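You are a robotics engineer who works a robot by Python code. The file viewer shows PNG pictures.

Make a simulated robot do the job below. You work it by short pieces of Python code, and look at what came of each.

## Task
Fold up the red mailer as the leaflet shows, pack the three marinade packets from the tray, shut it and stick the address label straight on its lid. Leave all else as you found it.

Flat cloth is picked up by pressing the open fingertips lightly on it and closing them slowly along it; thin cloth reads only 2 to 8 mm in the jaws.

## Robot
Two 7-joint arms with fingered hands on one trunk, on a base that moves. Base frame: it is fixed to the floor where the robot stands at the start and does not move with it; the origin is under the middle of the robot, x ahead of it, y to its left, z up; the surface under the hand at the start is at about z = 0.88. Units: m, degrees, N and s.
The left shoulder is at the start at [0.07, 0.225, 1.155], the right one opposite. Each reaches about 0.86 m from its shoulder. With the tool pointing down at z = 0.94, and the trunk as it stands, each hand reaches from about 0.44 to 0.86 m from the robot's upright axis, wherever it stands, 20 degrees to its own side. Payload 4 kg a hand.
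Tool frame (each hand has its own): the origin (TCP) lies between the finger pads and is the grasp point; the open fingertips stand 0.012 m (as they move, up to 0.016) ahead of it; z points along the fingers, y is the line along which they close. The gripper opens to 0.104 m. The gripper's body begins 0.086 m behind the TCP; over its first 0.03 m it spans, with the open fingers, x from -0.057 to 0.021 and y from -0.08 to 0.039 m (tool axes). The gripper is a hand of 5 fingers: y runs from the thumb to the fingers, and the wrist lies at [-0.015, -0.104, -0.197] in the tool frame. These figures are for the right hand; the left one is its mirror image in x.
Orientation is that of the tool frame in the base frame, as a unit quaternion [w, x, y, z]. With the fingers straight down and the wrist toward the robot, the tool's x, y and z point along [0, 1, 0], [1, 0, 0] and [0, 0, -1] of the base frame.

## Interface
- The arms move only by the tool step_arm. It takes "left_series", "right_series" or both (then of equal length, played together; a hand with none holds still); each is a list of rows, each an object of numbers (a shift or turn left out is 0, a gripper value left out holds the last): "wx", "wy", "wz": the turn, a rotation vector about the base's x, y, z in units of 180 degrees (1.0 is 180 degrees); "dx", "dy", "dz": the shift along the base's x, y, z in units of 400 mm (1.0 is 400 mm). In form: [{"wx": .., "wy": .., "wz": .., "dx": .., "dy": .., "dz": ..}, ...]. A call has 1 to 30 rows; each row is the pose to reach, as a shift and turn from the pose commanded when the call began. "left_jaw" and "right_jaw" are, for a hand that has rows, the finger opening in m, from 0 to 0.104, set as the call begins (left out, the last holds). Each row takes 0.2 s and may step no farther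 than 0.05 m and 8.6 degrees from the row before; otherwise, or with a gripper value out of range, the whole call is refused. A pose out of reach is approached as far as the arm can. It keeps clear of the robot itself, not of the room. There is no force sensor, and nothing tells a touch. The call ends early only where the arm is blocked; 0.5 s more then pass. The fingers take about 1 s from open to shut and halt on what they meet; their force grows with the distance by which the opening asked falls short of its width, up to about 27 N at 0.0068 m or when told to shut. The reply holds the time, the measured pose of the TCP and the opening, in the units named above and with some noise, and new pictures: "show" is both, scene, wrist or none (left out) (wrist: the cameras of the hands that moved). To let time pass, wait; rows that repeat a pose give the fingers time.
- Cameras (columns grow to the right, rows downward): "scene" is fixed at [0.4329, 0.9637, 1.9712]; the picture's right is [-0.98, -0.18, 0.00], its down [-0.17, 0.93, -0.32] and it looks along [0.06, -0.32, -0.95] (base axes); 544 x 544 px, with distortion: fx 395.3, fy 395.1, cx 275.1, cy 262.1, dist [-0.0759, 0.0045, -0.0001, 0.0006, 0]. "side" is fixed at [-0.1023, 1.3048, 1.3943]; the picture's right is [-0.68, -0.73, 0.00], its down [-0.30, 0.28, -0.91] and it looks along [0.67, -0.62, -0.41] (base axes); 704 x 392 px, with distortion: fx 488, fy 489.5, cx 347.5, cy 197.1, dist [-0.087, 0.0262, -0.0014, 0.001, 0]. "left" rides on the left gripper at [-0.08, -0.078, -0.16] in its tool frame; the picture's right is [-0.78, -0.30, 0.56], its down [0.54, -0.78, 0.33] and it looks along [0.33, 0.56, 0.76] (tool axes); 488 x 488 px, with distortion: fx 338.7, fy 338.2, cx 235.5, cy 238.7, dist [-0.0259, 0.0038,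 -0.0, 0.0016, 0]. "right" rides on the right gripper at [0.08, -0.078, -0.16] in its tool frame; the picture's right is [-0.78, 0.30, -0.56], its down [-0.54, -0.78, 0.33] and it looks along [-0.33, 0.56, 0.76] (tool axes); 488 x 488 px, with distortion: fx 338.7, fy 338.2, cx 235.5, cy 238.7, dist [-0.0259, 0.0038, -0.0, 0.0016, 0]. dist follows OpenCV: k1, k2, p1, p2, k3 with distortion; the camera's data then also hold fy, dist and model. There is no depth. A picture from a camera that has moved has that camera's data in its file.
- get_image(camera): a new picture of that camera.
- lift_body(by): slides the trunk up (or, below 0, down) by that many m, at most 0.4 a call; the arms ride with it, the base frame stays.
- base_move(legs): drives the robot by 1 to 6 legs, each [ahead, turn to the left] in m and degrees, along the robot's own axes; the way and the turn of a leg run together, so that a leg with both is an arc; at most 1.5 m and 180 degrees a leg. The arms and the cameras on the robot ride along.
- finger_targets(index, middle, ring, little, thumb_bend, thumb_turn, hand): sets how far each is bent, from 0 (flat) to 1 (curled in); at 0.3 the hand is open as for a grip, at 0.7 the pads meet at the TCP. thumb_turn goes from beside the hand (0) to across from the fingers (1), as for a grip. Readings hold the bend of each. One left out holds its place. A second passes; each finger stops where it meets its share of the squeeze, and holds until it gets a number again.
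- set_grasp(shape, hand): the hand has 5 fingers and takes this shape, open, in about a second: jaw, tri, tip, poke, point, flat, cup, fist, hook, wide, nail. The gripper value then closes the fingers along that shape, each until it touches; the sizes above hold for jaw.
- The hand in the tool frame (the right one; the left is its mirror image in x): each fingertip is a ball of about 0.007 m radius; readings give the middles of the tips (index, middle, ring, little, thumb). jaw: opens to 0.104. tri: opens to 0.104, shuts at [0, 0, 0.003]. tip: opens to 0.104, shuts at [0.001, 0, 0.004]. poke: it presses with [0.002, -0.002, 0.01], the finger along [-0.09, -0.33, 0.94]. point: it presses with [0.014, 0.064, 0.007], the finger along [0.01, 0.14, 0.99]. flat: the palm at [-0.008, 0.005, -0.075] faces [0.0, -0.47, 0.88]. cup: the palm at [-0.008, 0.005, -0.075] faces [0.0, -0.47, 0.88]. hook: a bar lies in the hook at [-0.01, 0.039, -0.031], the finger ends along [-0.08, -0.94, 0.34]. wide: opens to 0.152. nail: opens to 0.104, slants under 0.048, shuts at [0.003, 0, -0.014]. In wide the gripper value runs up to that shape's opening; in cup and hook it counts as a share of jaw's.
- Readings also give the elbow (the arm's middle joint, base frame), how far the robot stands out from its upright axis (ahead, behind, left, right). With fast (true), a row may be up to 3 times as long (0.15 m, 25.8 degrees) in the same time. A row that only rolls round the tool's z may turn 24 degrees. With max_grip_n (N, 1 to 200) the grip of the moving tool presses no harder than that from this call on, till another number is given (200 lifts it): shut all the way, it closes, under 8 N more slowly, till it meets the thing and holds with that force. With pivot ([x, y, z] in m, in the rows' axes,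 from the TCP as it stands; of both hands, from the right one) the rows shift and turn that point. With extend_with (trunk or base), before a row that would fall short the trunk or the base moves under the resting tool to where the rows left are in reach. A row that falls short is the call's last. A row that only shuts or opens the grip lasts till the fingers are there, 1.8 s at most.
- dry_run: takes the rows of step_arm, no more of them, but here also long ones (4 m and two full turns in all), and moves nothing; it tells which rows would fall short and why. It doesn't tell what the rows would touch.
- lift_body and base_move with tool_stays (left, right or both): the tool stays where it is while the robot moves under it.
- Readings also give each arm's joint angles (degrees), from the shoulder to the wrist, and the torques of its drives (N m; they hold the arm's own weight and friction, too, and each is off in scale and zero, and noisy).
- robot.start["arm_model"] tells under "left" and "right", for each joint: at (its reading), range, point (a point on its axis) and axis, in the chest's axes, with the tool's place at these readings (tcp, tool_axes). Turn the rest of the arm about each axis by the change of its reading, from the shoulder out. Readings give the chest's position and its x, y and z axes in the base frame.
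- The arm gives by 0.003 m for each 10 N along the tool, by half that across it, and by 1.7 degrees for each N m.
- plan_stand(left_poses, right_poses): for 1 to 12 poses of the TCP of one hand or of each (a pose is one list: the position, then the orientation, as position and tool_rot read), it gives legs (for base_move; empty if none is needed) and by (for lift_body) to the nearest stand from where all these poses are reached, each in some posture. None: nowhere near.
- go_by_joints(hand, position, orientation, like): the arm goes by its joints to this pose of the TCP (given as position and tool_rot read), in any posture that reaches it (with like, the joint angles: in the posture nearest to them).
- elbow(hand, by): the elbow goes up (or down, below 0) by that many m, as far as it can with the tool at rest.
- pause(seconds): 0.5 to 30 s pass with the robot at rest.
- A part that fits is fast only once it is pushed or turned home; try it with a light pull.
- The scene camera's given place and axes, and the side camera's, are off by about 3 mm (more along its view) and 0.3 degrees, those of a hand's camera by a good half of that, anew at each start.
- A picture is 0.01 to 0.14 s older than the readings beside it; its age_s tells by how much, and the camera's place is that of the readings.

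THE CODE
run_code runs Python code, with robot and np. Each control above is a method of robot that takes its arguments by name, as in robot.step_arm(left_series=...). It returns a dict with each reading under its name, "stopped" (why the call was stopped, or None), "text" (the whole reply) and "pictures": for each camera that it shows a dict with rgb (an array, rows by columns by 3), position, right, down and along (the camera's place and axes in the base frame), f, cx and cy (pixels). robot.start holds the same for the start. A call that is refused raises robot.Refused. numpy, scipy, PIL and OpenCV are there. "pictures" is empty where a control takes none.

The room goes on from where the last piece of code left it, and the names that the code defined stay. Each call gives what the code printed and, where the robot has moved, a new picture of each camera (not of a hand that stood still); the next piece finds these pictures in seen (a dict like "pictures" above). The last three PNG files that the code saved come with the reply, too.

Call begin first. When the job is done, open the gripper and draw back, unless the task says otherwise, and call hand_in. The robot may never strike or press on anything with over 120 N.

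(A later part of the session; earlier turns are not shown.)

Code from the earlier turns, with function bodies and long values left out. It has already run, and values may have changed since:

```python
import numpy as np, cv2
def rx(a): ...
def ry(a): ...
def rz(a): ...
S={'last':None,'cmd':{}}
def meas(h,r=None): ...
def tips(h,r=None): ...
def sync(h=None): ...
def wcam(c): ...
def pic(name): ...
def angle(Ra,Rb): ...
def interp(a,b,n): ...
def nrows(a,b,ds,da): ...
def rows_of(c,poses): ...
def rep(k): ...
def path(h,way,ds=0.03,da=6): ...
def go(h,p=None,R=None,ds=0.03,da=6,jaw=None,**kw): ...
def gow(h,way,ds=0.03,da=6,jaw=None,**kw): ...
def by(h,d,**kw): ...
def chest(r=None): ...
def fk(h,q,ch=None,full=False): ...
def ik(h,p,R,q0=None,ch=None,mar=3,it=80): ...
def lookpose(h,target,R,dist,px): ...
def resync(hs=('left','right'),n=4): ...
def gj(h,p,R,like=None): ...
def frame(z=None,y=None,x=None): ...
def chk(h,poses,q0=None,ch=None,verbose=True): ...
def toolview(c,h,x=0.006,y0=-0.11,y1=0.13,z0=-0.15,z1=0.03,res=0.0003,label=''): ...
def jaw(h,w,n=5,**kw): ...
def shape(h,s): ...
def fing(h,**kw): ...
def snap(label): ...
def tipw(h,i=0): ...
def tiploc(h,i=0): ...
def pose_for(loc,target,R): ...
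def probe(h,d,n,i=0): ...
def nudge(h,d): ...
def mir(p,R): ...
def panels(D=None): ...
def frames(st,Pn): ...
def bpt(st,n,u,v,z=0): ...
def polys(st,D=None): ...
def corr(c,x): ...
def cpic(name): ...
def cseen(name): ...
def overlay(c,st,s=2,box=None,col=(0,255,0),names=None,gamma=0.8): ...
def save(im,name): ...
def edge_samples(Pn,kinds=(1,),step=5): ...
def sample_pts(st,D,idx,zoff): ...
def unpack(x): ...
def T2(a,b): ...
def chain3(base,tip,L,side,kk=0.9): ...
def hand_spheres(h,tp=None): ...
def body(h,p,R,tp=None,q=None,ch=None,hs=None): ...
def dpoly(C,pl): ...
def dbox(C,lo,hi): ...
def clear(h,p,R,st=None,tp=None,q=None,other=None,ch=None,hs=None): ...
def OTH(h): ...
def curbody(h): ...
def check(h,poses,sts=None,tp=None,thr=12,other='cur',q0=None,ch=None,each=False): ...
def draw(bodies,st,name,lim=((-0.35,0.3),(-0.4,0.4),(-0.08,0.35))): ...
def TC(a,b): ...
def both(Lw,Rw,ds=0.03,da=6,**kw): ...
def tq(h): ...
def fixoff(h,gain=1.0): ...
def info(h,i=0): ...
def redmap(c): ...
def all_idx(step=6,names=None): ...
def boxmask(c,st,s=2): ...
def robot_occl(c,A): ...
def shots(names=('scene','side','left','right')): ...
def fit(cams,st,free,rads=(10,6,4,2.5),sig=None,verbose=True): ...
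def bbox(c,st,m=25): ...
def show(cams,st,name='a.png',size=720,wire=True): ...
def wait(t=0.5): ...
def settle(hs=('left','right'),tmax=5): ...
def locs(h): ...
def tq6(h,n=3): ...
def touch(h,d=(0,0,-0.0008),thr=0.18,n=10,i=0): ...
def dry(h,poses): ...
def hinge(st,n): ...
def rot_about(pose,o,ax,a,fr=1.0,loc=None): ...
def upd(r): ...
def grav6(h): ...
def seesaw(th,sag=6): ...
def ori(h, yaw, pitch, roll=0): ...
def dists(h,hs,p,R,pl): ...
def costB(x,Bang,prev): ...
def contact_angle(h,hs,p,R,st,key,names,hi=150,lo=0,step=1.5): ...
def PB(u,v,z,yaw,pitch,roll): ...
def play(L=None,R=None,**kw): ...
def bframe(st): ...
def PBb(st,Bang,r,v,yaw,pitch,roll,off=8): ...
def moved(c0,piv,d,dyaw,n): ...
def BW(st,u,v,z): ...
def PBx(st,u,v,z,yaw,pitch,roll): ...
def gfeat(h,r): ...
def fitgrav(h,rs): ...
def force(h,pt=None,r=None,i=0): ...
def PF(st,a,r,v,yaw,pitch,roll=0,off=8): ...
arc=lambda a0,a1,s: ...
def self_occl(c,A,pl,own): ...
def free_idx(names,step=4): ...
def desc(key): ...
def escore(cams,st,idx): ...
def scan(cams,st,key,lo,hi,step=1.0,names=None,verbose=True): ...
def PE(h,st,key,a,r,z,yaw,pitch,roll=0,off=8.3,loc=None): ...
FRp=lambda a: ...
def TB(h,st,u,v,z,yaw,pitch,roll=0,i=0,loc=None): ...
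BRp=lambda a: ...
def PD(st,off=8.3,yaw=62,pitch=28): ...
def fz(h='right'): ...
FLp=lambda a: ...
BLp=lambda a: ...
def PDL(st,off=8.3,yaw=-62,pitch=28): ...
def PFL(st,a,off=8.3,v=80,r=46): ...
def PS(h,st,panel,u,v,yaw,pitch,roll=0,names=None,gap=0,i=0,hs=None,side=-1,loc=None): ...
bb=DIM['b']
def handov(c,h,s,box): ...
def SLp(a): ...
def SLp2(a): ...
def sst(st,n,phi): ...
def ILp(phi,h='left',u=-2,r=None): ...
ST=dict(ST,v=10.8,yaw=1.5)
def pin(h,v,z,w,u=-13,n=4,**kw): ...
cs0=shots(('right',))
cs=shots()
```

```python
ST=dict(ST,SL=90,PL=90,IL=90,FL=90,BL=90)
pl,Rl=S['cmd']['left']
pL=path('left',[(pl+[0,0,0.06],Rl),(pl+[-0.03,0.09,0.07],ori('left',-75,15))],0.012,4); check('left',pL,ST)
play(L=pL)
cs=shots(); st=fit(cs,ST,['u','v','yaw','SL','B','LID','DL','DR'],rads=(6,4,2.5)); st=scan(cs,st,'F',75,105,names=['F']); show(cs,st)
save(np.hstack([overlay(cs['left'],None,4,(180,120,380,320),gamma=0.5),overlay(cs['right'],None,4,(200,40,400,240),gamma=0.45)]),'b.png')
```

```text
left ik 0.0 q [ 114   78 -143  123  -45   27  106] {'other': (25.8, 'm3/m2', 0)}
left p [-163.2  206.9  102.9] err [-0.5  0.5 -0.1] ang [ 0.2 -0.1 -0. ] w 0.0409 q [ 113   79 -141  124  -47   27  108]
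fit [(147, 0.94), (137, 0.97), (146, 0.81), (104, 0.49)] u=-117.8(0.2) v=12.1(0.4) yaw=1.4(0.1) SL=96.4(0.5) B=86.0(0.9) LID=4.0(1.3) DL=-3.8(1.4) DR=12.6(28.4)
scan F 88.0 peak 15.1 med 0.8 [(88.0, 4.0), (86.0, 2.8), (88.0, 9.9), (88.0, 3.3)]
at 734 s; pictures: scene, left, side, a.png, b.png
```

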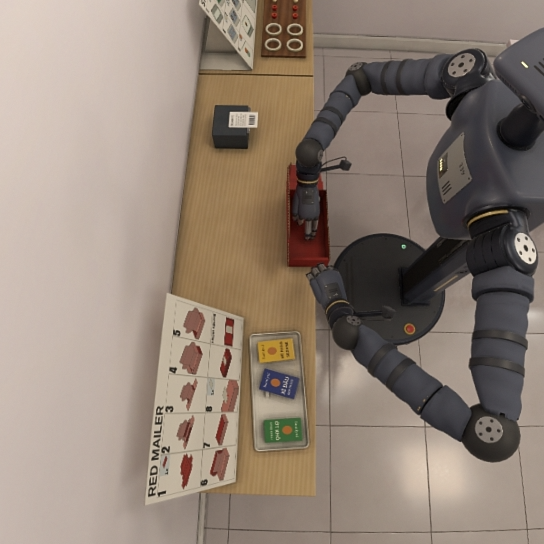

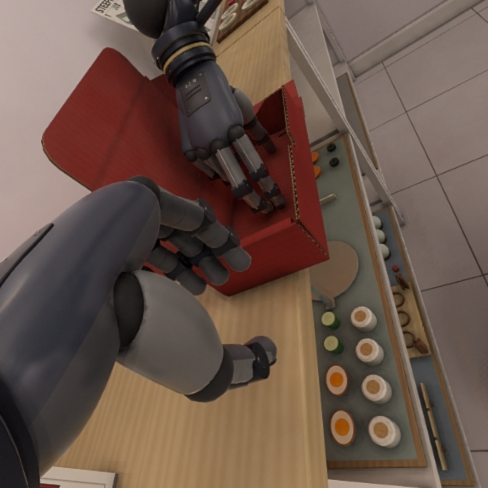

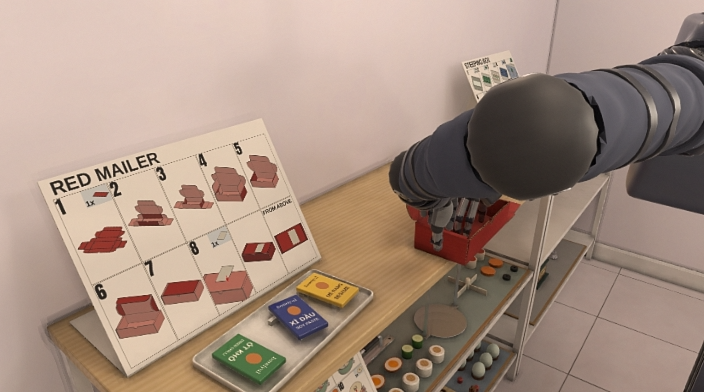

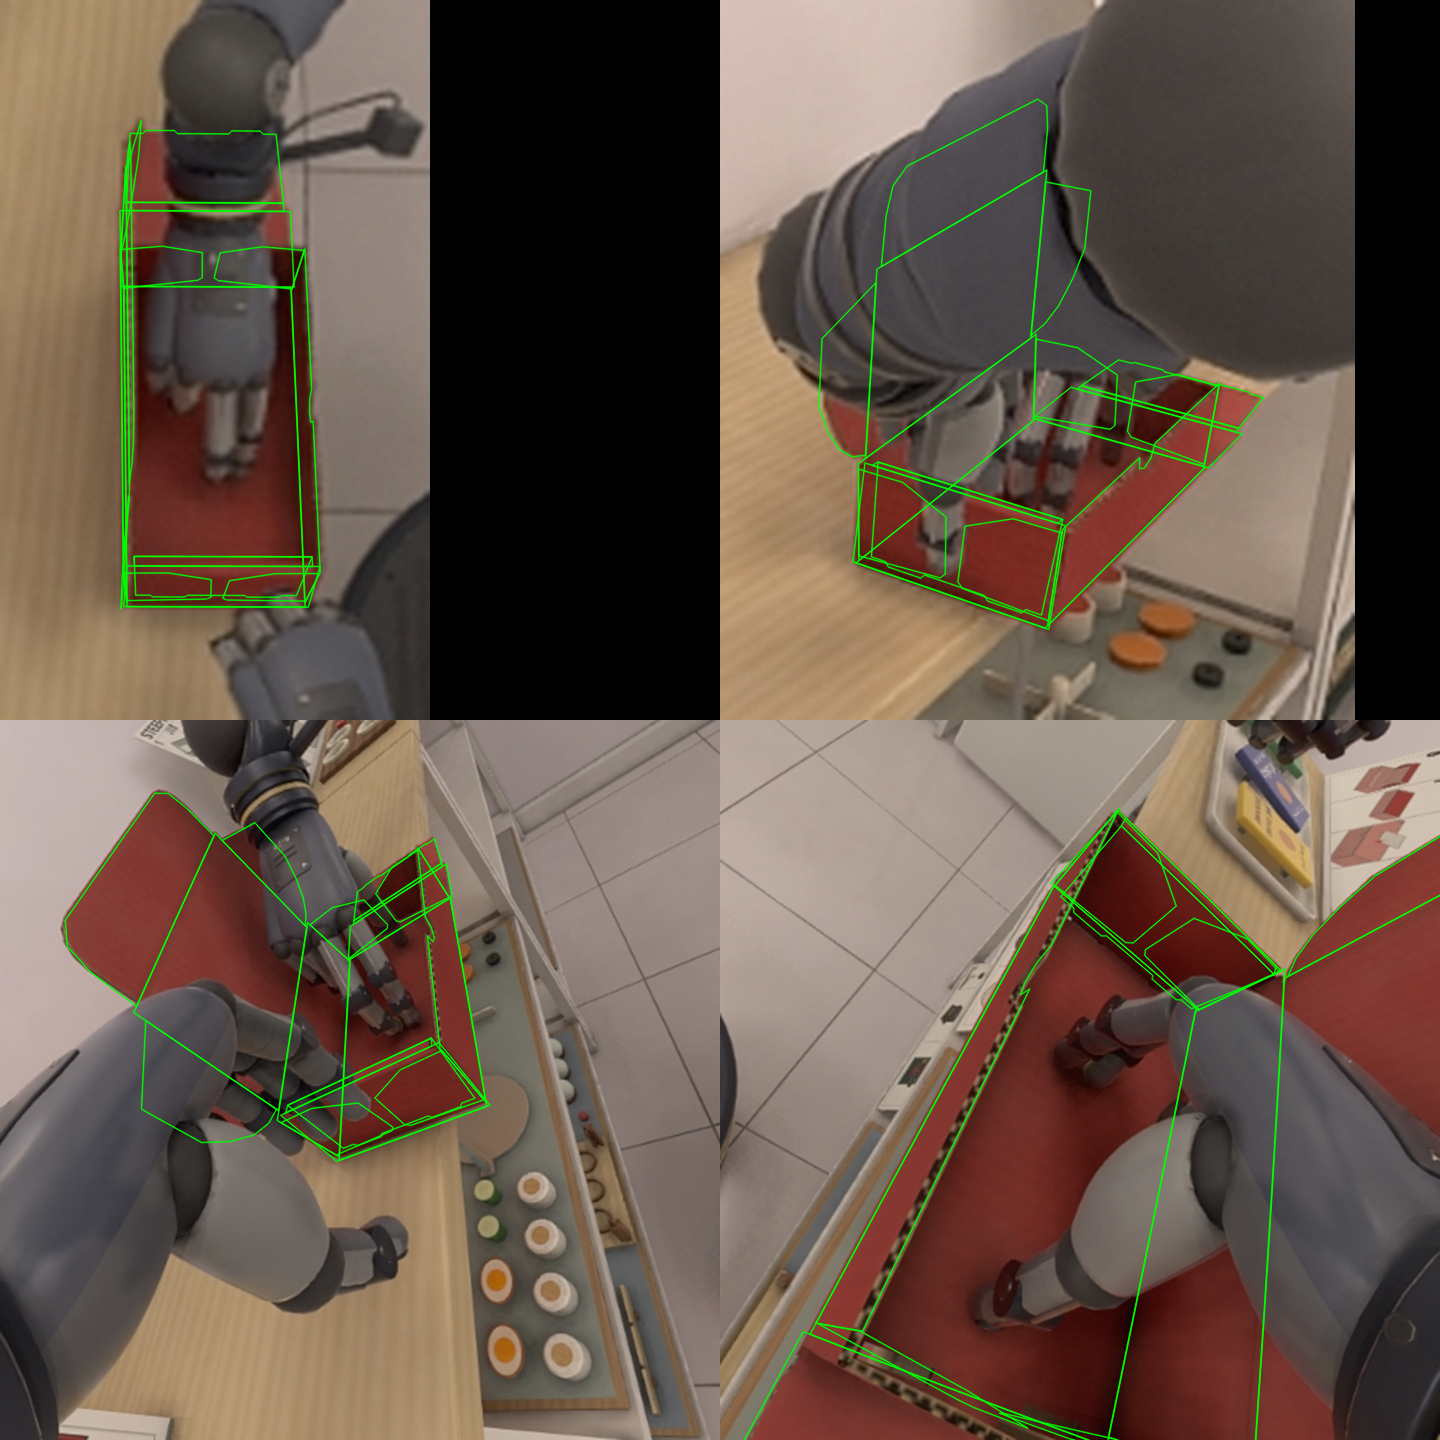

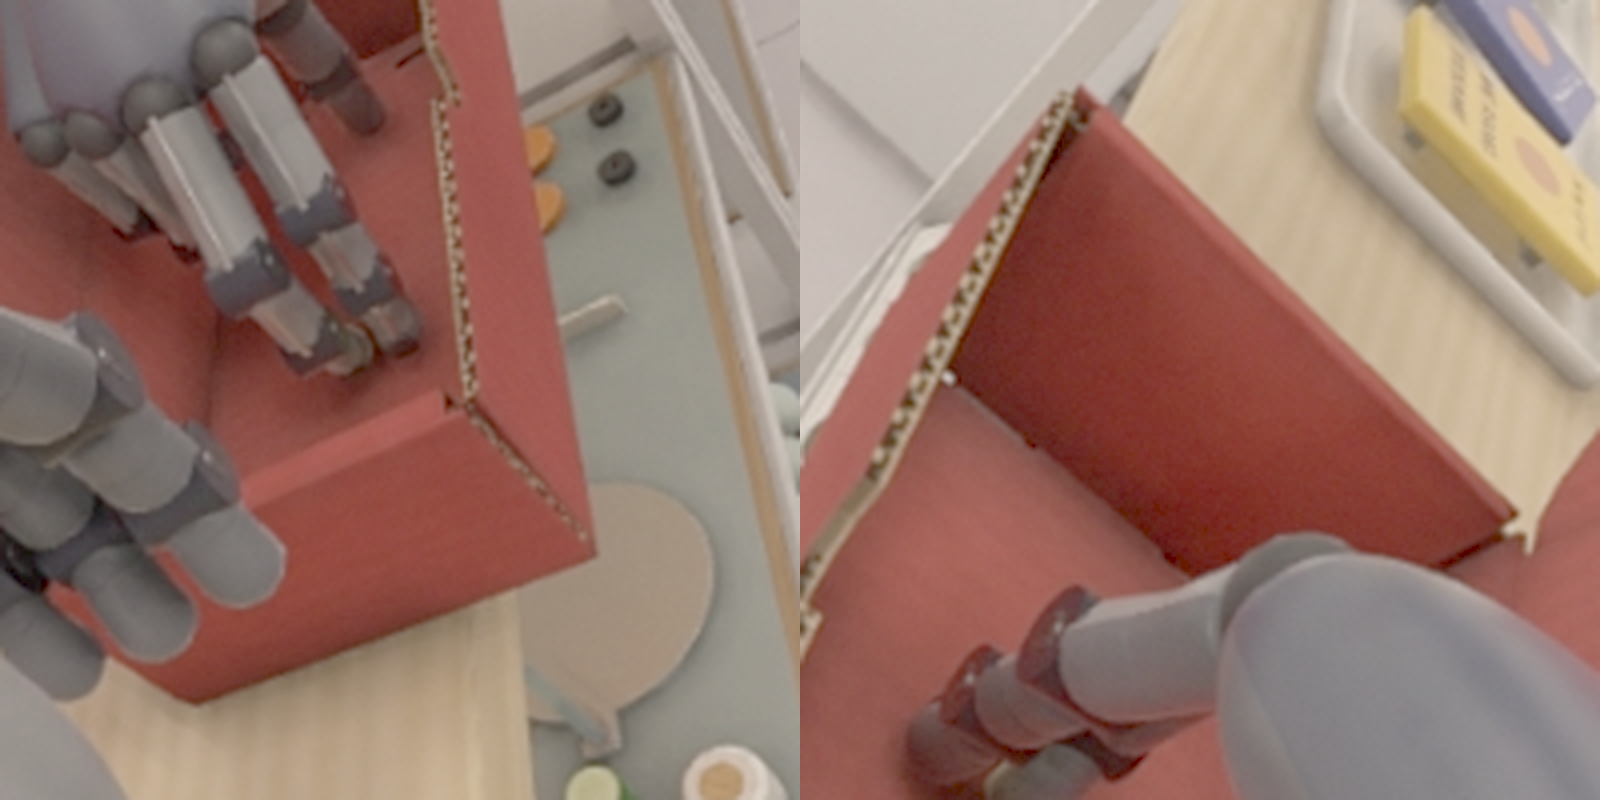

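```python
ST=dict(st,v=11,SL=93,PL=88,IL=88,DR=12)
pr,Rr=S['cmd']['right']
pR=path('right',[(pr+[0,0,0.014],Rr),(pr+[-0.008,0,0.03],Rr),(pr+[-0.012,0,0.095],Rr),(np.array([-0.16,-0.16,0.11]),ori('right',72,15)),(np.array([-0.15,-0.235,0.095]),ori('right',62,28))],0.015,4)
w,b,q=check('right',pR,ST)
play(R=pR); shape('right','point'); shape('left','tri'); jaw('left',0.075); settle()
cs=shots(); st=fit(cs,ST,['u','v','yaw','SL','B','LID','DL','DR','T'],rads=(6,4,2.5)); st=scan(cs,st,'F',75,105,names=['F']); show(cs,st); ST=st
RHL=rz(ST['yaw'])@ori('left',-90,0); pHL=BW(ST,-6,25,12)
pL=path('left',[(pHL+[-0.005,0.02,0.095],RHL),(pHL+[-0.003,0,0.06],RHL),(pHL+[0,0,0.006],RHL)],0.015,4)
check('left',pL,ST,thr=20); dry('left',pL)
```

```text
right ik 0.0002 q [  7  86 -39 121 153 -22 -95] {'table': (7.3, 'iT', 0), 'base': (4.2, 'iT', 0), 'LID': (10.7, 'palm', 0)}
right p [-152.6 -236.    93.5] err [-2.6 -1.  -1.5] ang [-0.1  0.2  0. ] w 0.0919 q [  5  87 -39 121 156 -22 -99]
fit [(113, 1.15), (125, 1.47), (226, 0.39), (278, 0.69)] u=-117.4(0.2) v=9.7(0.4) yaw=1.6(0.1) SL=92.3(1.2) B=83.5(0.9) LID=6.7(1.5) DL=0.3(1.8) DR=17.5(1.9) T=0.7(3.0)
scan F 87.0 peak 21.0 med 0.6 [(87.0, 3.9), (86.0, 2.1), (88.0, 9.9), (87.0, 10.0)]
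left ik 0.0 q [ 102   24 -142  108  -53    8  134] {'table': (7.0, 'iT', 17), 'base': (3.9, 'iT', 17), 'LID': (12.2, 'palm', 17), 'T': (15.0, 'wr', 17), 'DL': (17.4, 'wr', 17)}
dry: every row is in reach
left fingertips at the last pose, as now bent (base frame): [[0.403, 0.454, 0.895], [0.42, 0.458, 0.895], [0.427, 0.51, 0.954], [0.438, 0.513, 0.961], [0.396, 0.544, 0.896]]
at 745 s; pictures: scene, right, left, side, a.png
```

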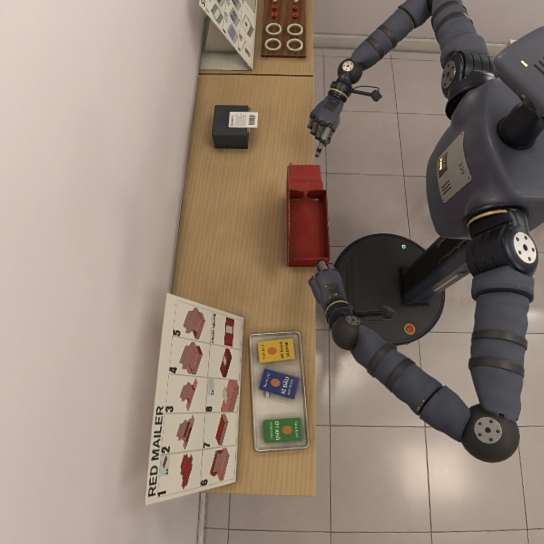

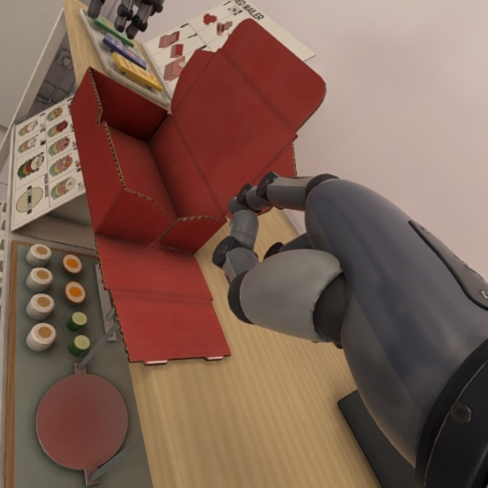

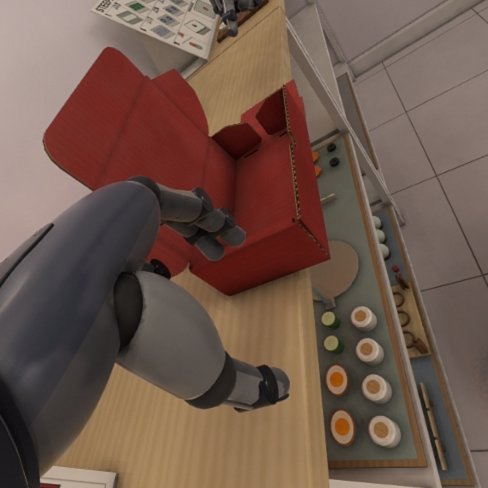

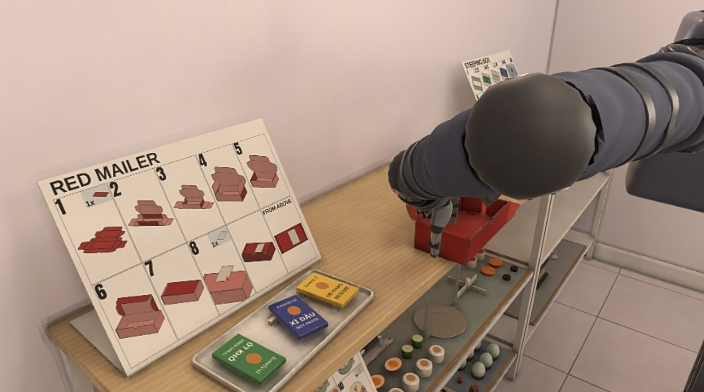

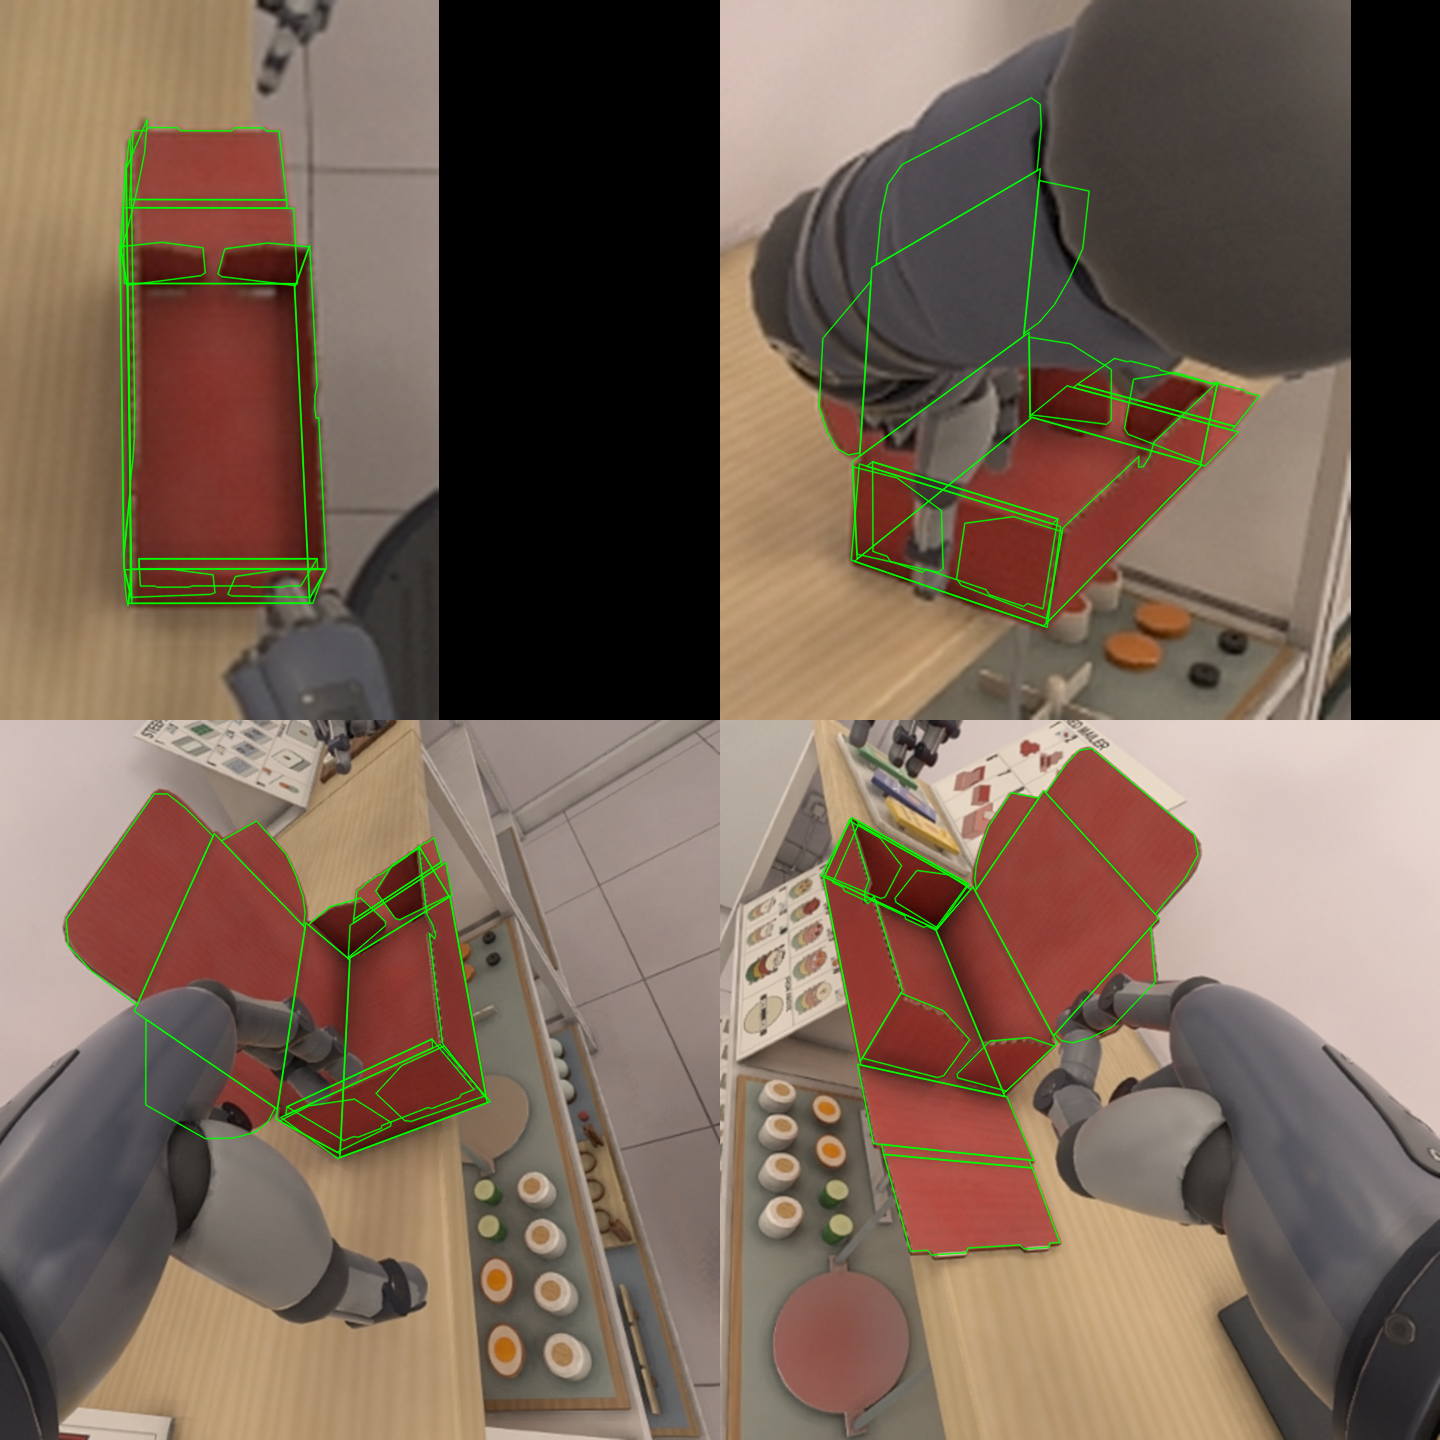

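```python
play(L=pL); fixoff('left'); go('left',pHL+[0,0,-0.007],RHL,ds=0.003); print(np.round(tips('left')*1000,1))
ST=dict(ST,B=85,LID=5)
p0=PD(ST,22)
s_end=dict(ST,B=79,LID=1,DR=5)
ap=path('right',[(p0[0]+[-0.005,-0.04,0],p0[1]),p0],0.015,4)
w,b,q=check('right',ap,ST,thr=20)
pp=interp(p0,PD(s_end),12)
check('right',pp[-1:],s_end,q0=q,thr=20); print(np.round((PD(s_end)[0]-p0[0])*1000))
if w<0.002 and min(v[0] for v in b.values())>5:
    play(R=ap); play(R=pp); wait(4)
    cs1=shots(); st1=fit(cs1,s_end,['u','v','yaw','B','LID','DR'],rads=(8,6,4,2.5))
    go('right',*p0,ds=0.008); go('right',p0[0]+[-0.02,-0.05,0.01],ds=0.015)
    cs=shots(); st=fit(cs,dict(st1,B=84),['u','v','yaw','B','LID','DR'],rads=(8,6,4,2.5)); show(cs,st)
```

```text
left p [-125.    34.9   18.5] err [-0.9  0.3  0.5] ang [-0.1 -0.2 -0.1] w 0.0771 q [  95   32 -130  109  -80   18  154]
left p [-123.7   32.2   13.8] err [ 0.4 -2.4  8.8] ang [-0.3 -0.4 -0.1] w 0.07 q [  94   31 -130  108  -80   18  154]
[[-131.1  -12.7   10.3]
 [-114.3   -8.    11.1]
 [ -98.7   40.2   74.1]
 [ -88.1   41.5   80.2]
 [-125.2   76.1   11.2]]
right ik 0.0 q [ 29  71 -52 117 116 -25 -58] {'DR': (12.2, 'iT', 5)}
right ik 0.0 q [ 33  66 -51 109 117 -31 -59] {'DR': (0.5, 'iT', 0)}
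[38. -6.  0.]
right p [ -97.3 -174.1   98.3] err [-1.7  0.4 -1.6] ang [-0.1 -0.  -0. ] w 0.0 q [ 29  71 -53 117 117 -25 -59]
right p [ -57.5 -181.9   98.7] err [-0.3 -1.1 -1.3] ang [-0.1 -0.1  0.1] w 0.096 q [ 34  66 -53 109 119 -30 -61]
fit [(74, 0.46), (182, 0.98), (84, 1.03), (119, 0.65)] u=-115.9(0.2) v=11.6(0.3) yaw=1.4(0.1) B=85.0(0.8) LID=-4.5(1.1) DR=-2.9(3.2)
right p [ -94.5 -175.2   99. ] err [ 1.2 -0.8 -0.9] ang [-0.  -0.2 -0.1] w 0.0961 q [ 30  71 -54 117 117 -24 -59]
right p [-115.2 -224.2  109.3] err [ 0.4  0.3 -0.6] ang [-0.1 -0.3 -0.1] w 0.0961 q [ 18  80 -43 117 136 -28 -77]
fit [(72, 0.51), (193, 1.3), (85, 1.93), (204, 0.59)] u=-116.5(0.2) v=11.1(0.4) yaw=1.6(0.1) B=83.1(0.9) LID=1.5(1.4) DR=8.3(1.7)
at 762 s; pictures: scene, right, left, side, a.png
```

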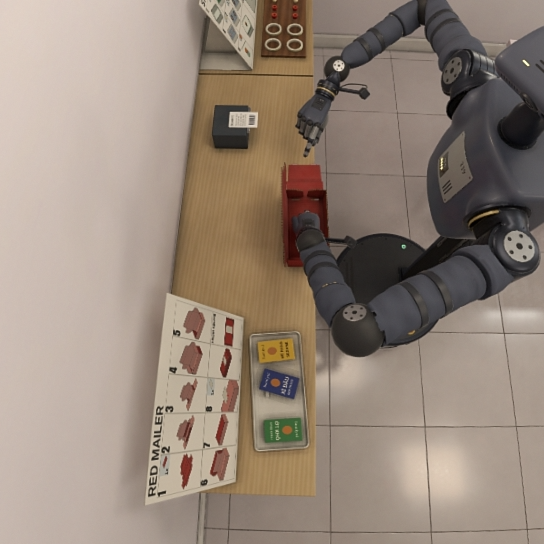

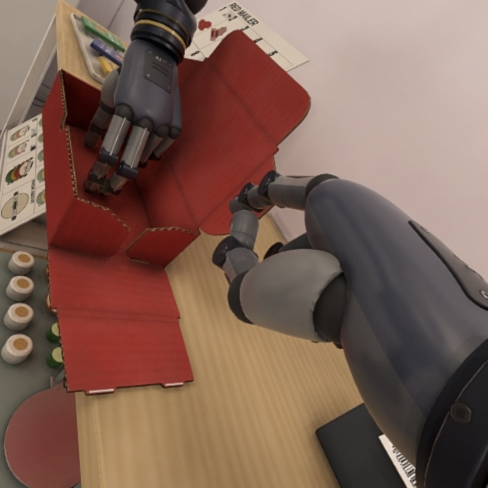

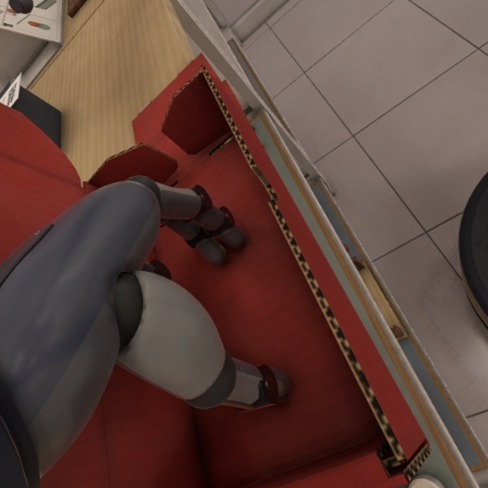

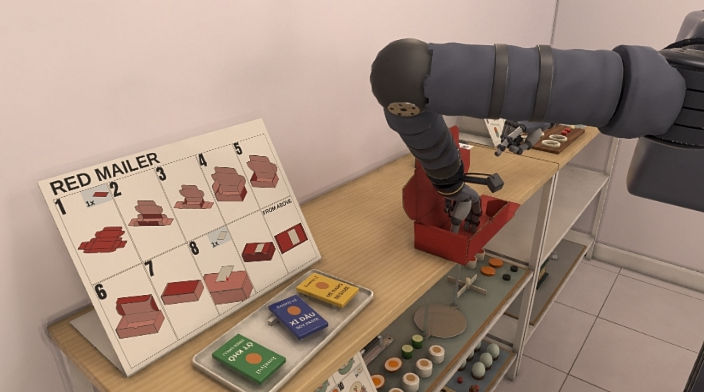

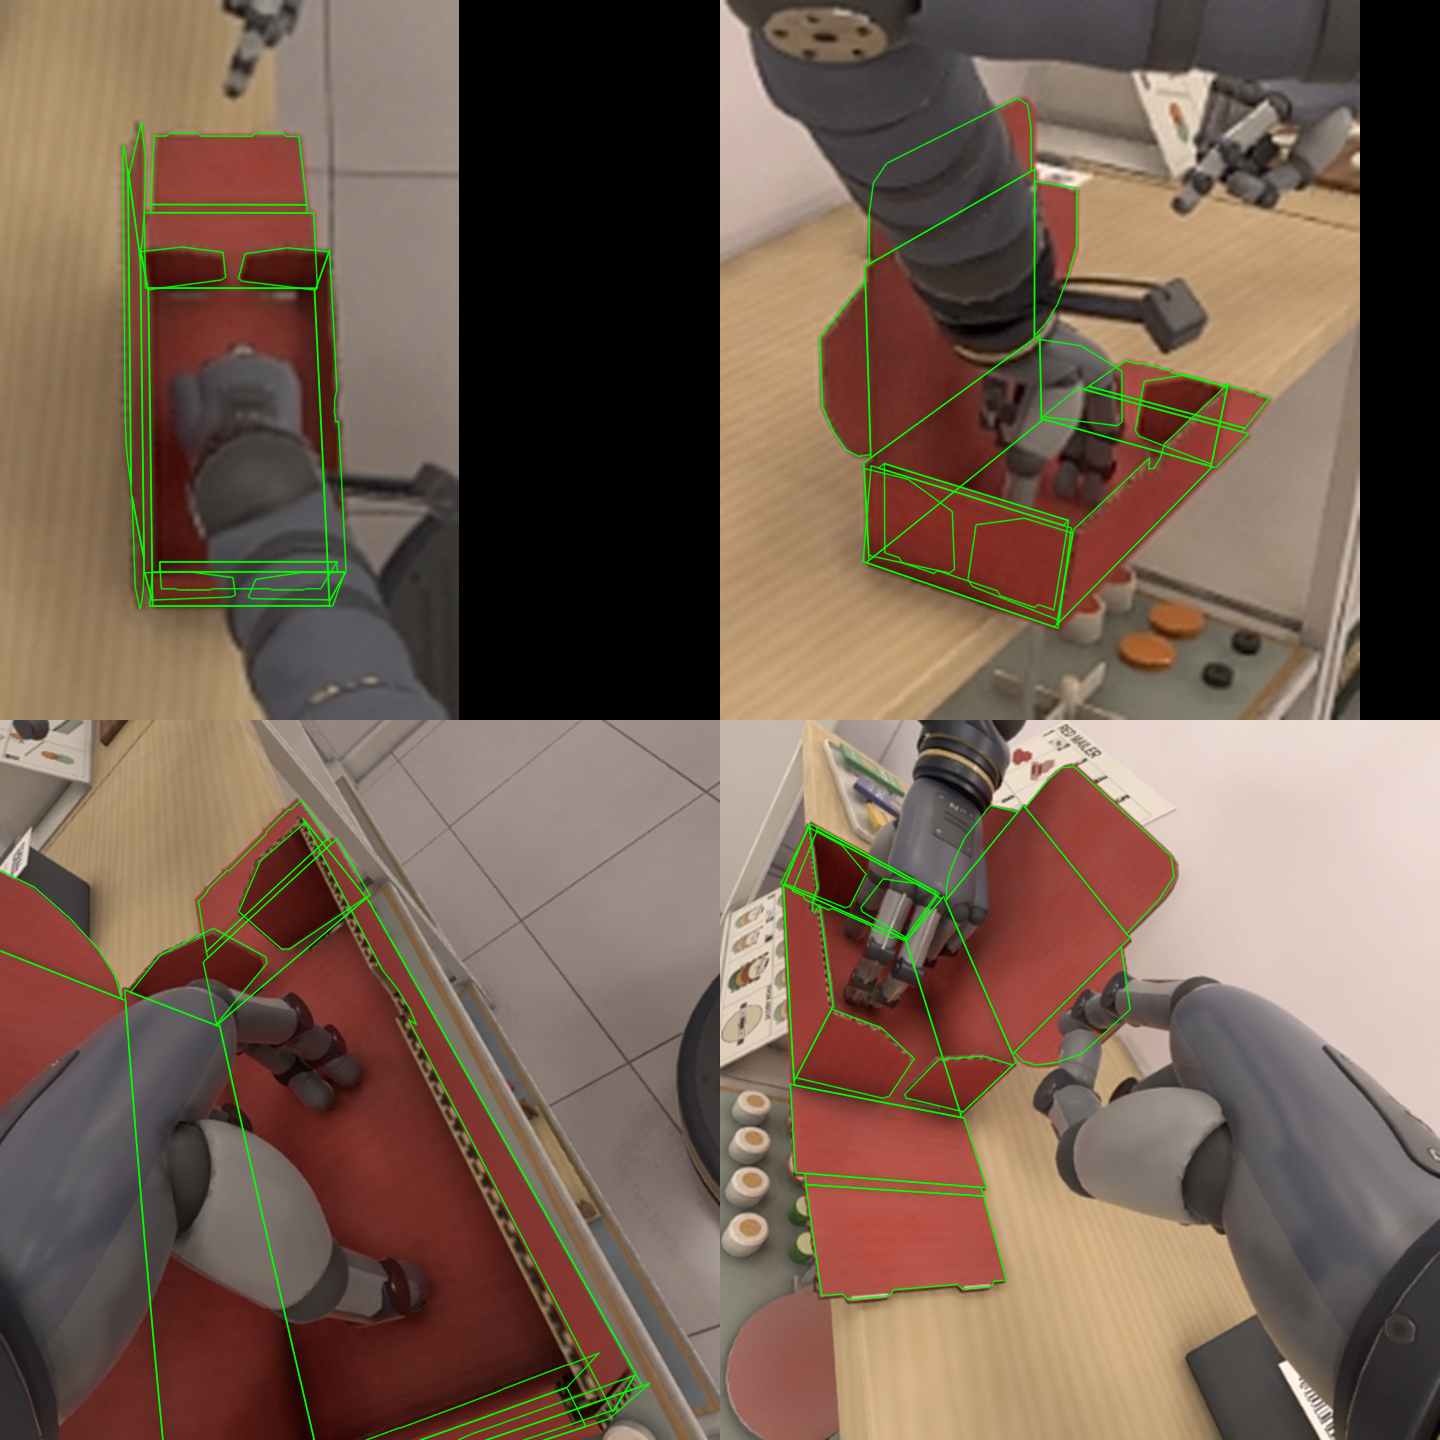

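```python
ST=dict(st,B=84,LID=0.6)
stg=[(np.array([-0.20,-0.21,0.10]),ori('right',58,20)),(np.array([-0.245,-0.205,0.04]),ori('right',38,38))]
pth=path('right',stg,0.02,4); check('right',pth,ST); dry('right',pth)
play(R=pth); fing('right',index=0.0); settle(('right',)); print(locs('right'))
LOC0=tiploc('right',0).copy()
def SRp(a):
    f=np.clip((a-20)/50,0,1)
    return PS('right',dict(ST,SR=a),'SR',-46+f*24,-(bb+48),27+f*28,42-f*18,names=['SR','PR','IR'])
aa=[-10,-5,0,5,10,15,20,25,30,35,40,45]
pp=[SRp(a) for a in aa]; p0=pp[0]
ap=path('right',[(p0[0]+[-0.04,-0.01,0.04],p0[1]),(p0[0]+[-0.03,-0.005,-0.003],p0[1]),p0],0.015,4)
w,b,q=check('right',ap,ST,thr=20)
w2,b2,q2=check('right',pp,[dict(ST,SR=a) for a in aa],q0=q,thr=20)
dry('right',ap+pp[1:])
```

```text
right ik 0.0002 q [ -1  85 -72 133  84  40 -45] {}
dry: every row is in reach
right fingertips at the last pose, as now bent (base frame): [[0.342, 0.29, 0.957], [0.298, 0.208, 0.96], [0.304, 0.194, 0.963], [0.311, 0.184, 0.966], [0.311, 0.263, 0.96]]
right p [-245.9 -206.5   37.7] err [-0.9 -1.5 -2.3] ang [ 0.1 -0.2 -0.2] w 0.0961 q [  6  84 -80 131  84  41 -44]
[[11.8, 98.2, -26.0], [-10.4, -7.4, -56.6], [-24.8, -10.0, -63.2], [-37.8, -9.4, -67.0], [18.0, 31.2, -27.0]]
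right ik 0.0001 q [  6  58 -81 102  81  49 -41] {'table': (5.1, 'iT', 12), 'SR': (9.0, 'i3', 12), 'PR': (10.4, 'i3', 12), 'IR': (13.2, 'i3', 12)}
right ik 0.0001 q [ 16  71 -80 114  81  26 -36] {'table': (5.0, 'iT', 2), 'SR': (-0.4, 'i3', 0), 'PR': (1.2, 'i3', 0), 'IR': (4.8, 'i3', 0)}
dry: every row is in reach
right fingertips at the last pose, as now bent (base frame): [[0.407, 0.32, 0.911], [0.358, 0.225, 0.879], [0.366, 0.211, 0.882], [0.374, 0.202, 0.886], [0.367, 0.28, 0.874]]
at 768 s; pictures: scene, right, side
```

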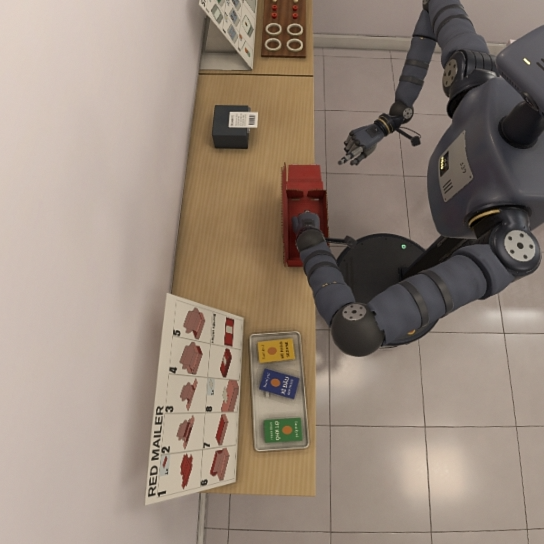

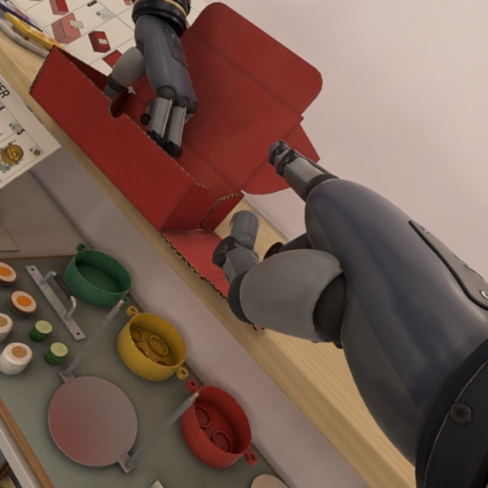

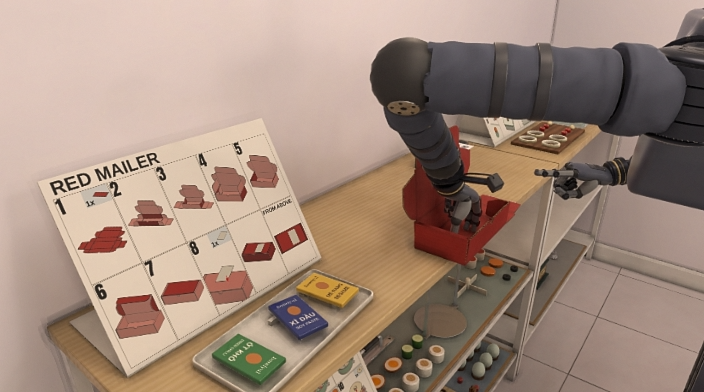

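```python
def SRp(a):
    f=np.clip((a-20)/50,0,1); g=np.clip((a-36)/34,0,1)
    return PS('right',dict(ST,SR=a),'SR',-47+g*25,-(bb+47),27+f*28,42-f*18,names=['SR','PR','IR'])
aa=[-10,-5,0,5,10,15,20,25,30,35,40,45]
pp=[SRp(a) for a in aa]; p0=pp[0]
ap=path('right',[(p0[0]+[-0.04,-0.01,0.04],p0[1]),(p0[0]+[-0.03,-0.005,-0.003],p0[1]),p0],0.012,4)
play(R=ap[:-3]); fixoff('right'); play(R=ap[-3:])
play(R=pp[1:]); info('right')
cs=shots(); st=fit(cs,dict(ST,SR=37),['u','v','yaw','SR','IR'],rads=(10,6,4,2.5)); show(cs,st)
```

```text
right p [-231.5 -190.4 -103.8] err [ 0.8  0.2 -1. ] ang [-0.1 -0.2  0.2] w 0.0524 q [  3  59 -83 102  79  53 -41]
right p [-203.4 -186.8  -99.9] err [-1.1 -1.2 -0.1] ang [-0.3 -0.3 -0. ] w 0.0524 q [  6  58 -81 102  81  50 -41]
right p [-196.8 -199.8  -44.6] err [-1.9 -2.6  0.5] ang [-0.  -0.2 -0.1] w 0.0443 q [ 14  72 -79 115  80  27 -36]
right tip [-157.  -145.4   17.6] loc [ 13.   89.3 -16. ] err [-1.9 -2.6  0.5] tq [ 5.36  7.81  3.25  6.01 -0.72  0.79  0.31]
fit [(74, 0.56), (174, 1.37), (82, 0.72), (78, 1.41)] u=-115.8(0.2) v=11.2(0.5) yaw=1.6(0.1) SR=29.5(1.1) IR=8.5(3.3)
at 774 s; pictures: scene, right, side, a.png
```

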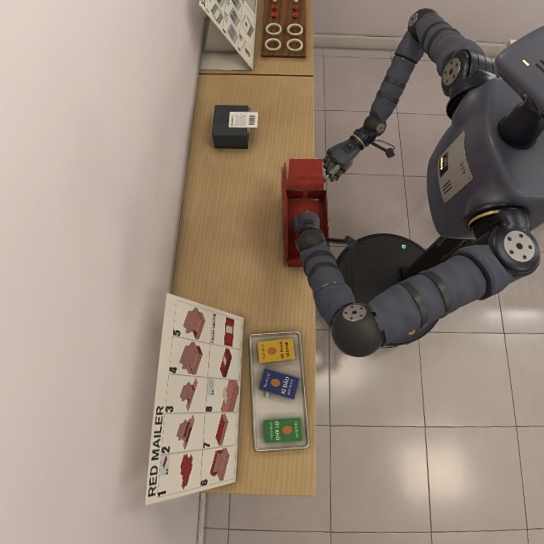

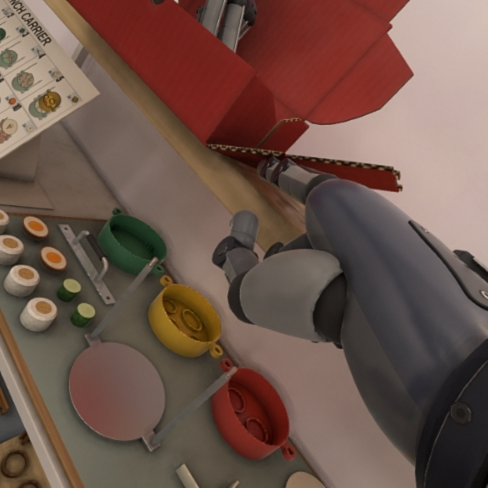

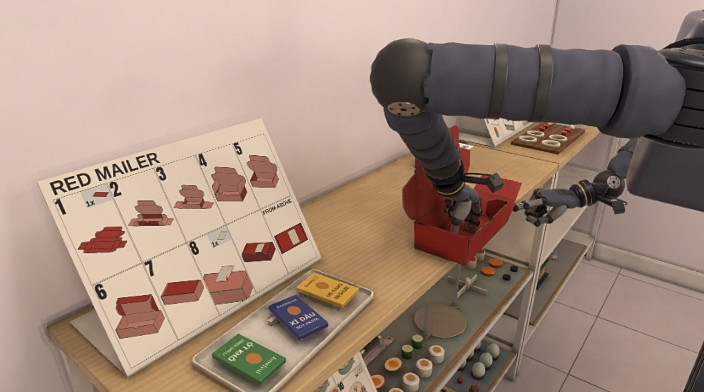

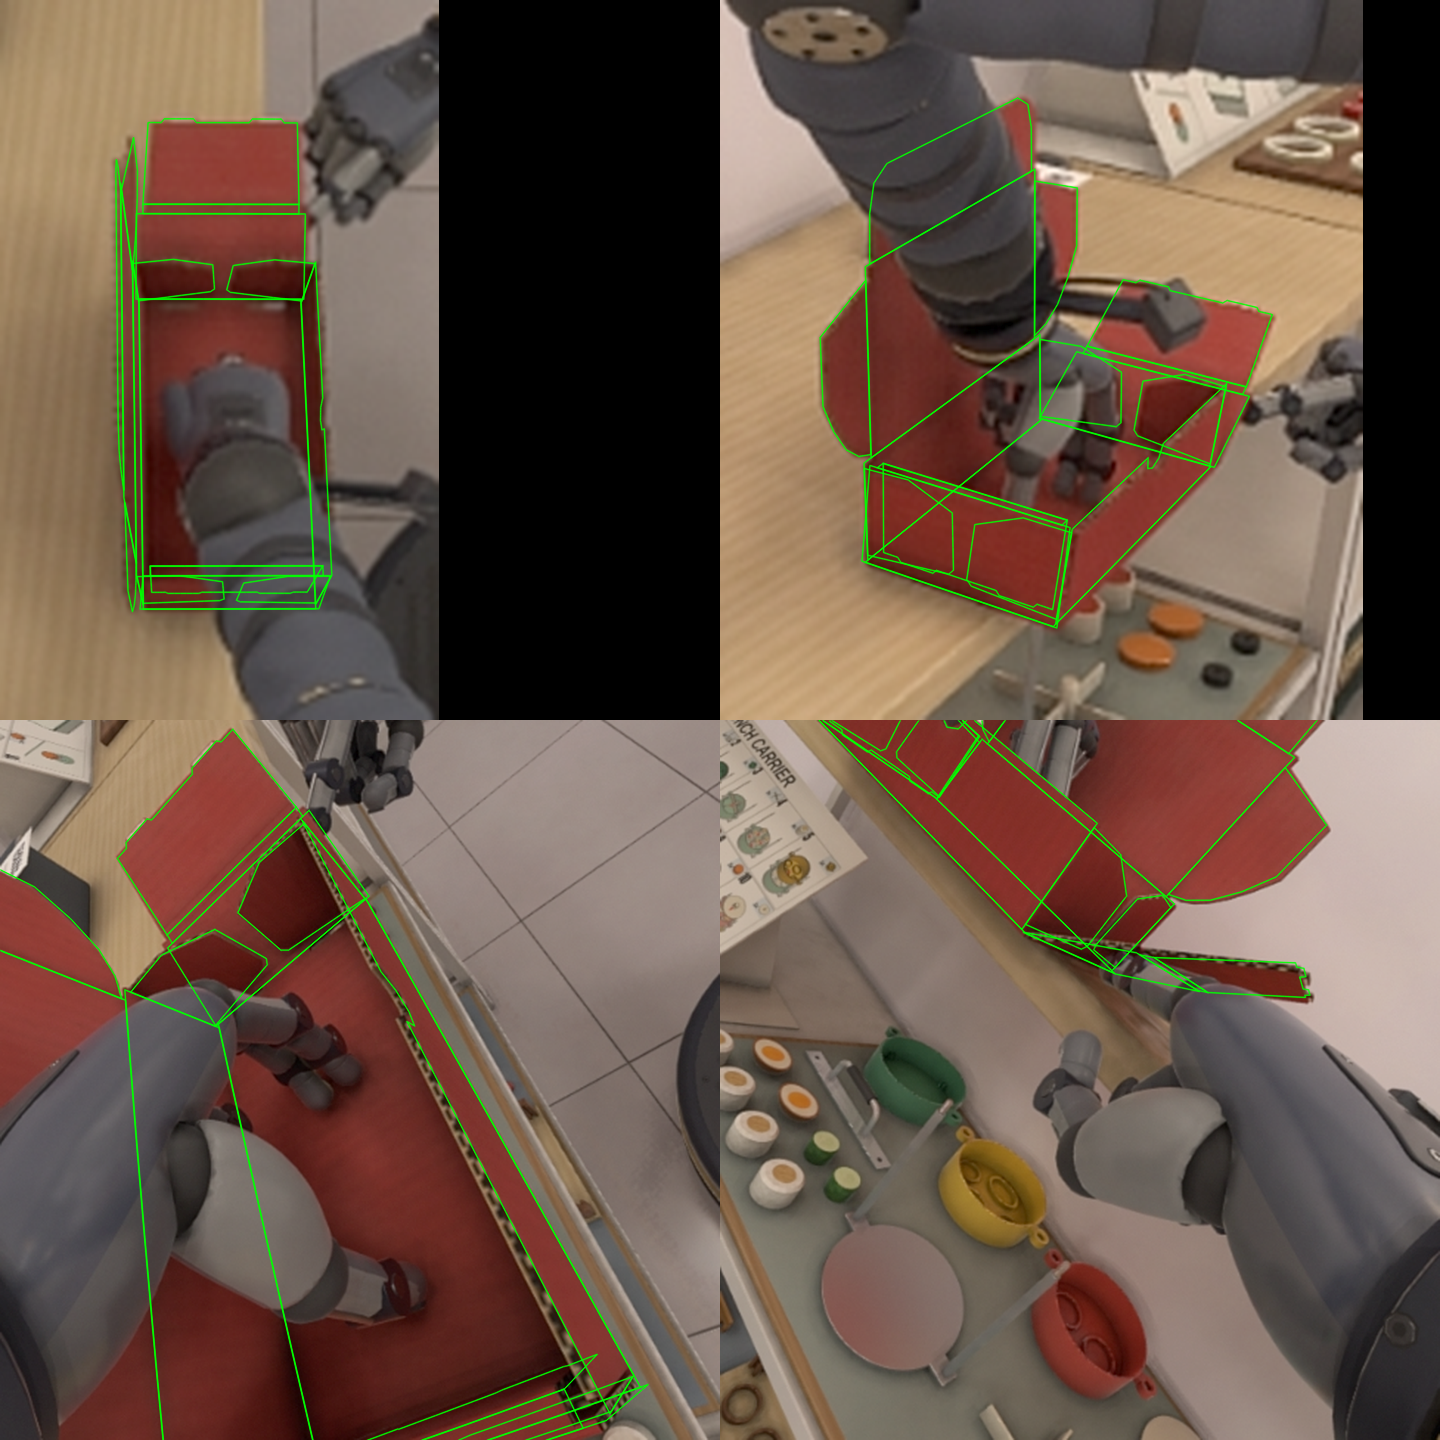

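```python
ST=dict(ST,u=-116.1,v=11.1,yaw=1.6)
LOC1=tiploc('right',0).copy(); tp0=np.array(S['last']['right_fingertips'])
def SRp2(a):
    f=np.clip((a-35)/40,0,1); lc=LOC1+(LOC0-LOC1)*np.clip((a-45)/25,0,1); tp=tp0.copy(); tp[0]=lc
    return PS('right',dict(ST,SR=a),'SR',-43+f*28,-(bb+44+f*2),41+f*34,33-f*18,names=['SR','PR','IR'],loc=lc,hs=hand_spheres('right',tp))
aa=list(range(39,73,3)); pp=[SRp2(a) for a in aa]
w,b,q=check('right',pp,[dict(ST,SR=a) for a in aa],thr=20)
pth=path('right',pp,0.008,4)
if b['table'][0]>8 and w<0.002:
    play(R=pth); info('right')
    cs=shots(); st=fit(cs,dict(ST,SR=72),['u','v','yaw','SR','IR','B','LID','DR'],rads=(10,6,4,2.5)); show(cs,st)
    Rb,tb=bframe(ST); print(np.round((tipw('right')-tb)@Rb*1000,1))
```

```text
right ik 0.0002 q [  92   62 -142  108    9   19   48] {'table': (14.1, 'r2', 4), 'FR': (17.5, 'iT', 11), 'SR': (-0.3, 'iT', 0), 'PR': (2.4, 'i3', 0), 'IR': (4.1, 'i2', 0)}
right p [-142.4 -213.1   -8.5] err [-0.5 -1.9  0.5] ang [ 0.3  0.2 -0.2] w 0.0474 q [  91   64 -140  108    4   19   53]
right tip [-132.3 -128.6   36.6] loc [ 13.9  93.3 -19.2] err [-0.5 -1.9  0.5] tq [10.23 -3.17  4.93  4.15  0.01  0.73  0.25]
fit [(70, 0.48), (193, 1.07), (68, 1.19), (103, 0.41)] u=-116.2(0.2) v=12.4(0.5) yaw=1.3(0.1) SR=70.4(1.6) IR=-0.3(4.2) B=85.1(1.0) LID=0.7(1.7) DR=1.5(2.0)
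[ -20.  -139.2   36.6]
at 778 s; pictures: scene, right, side, a.png
```

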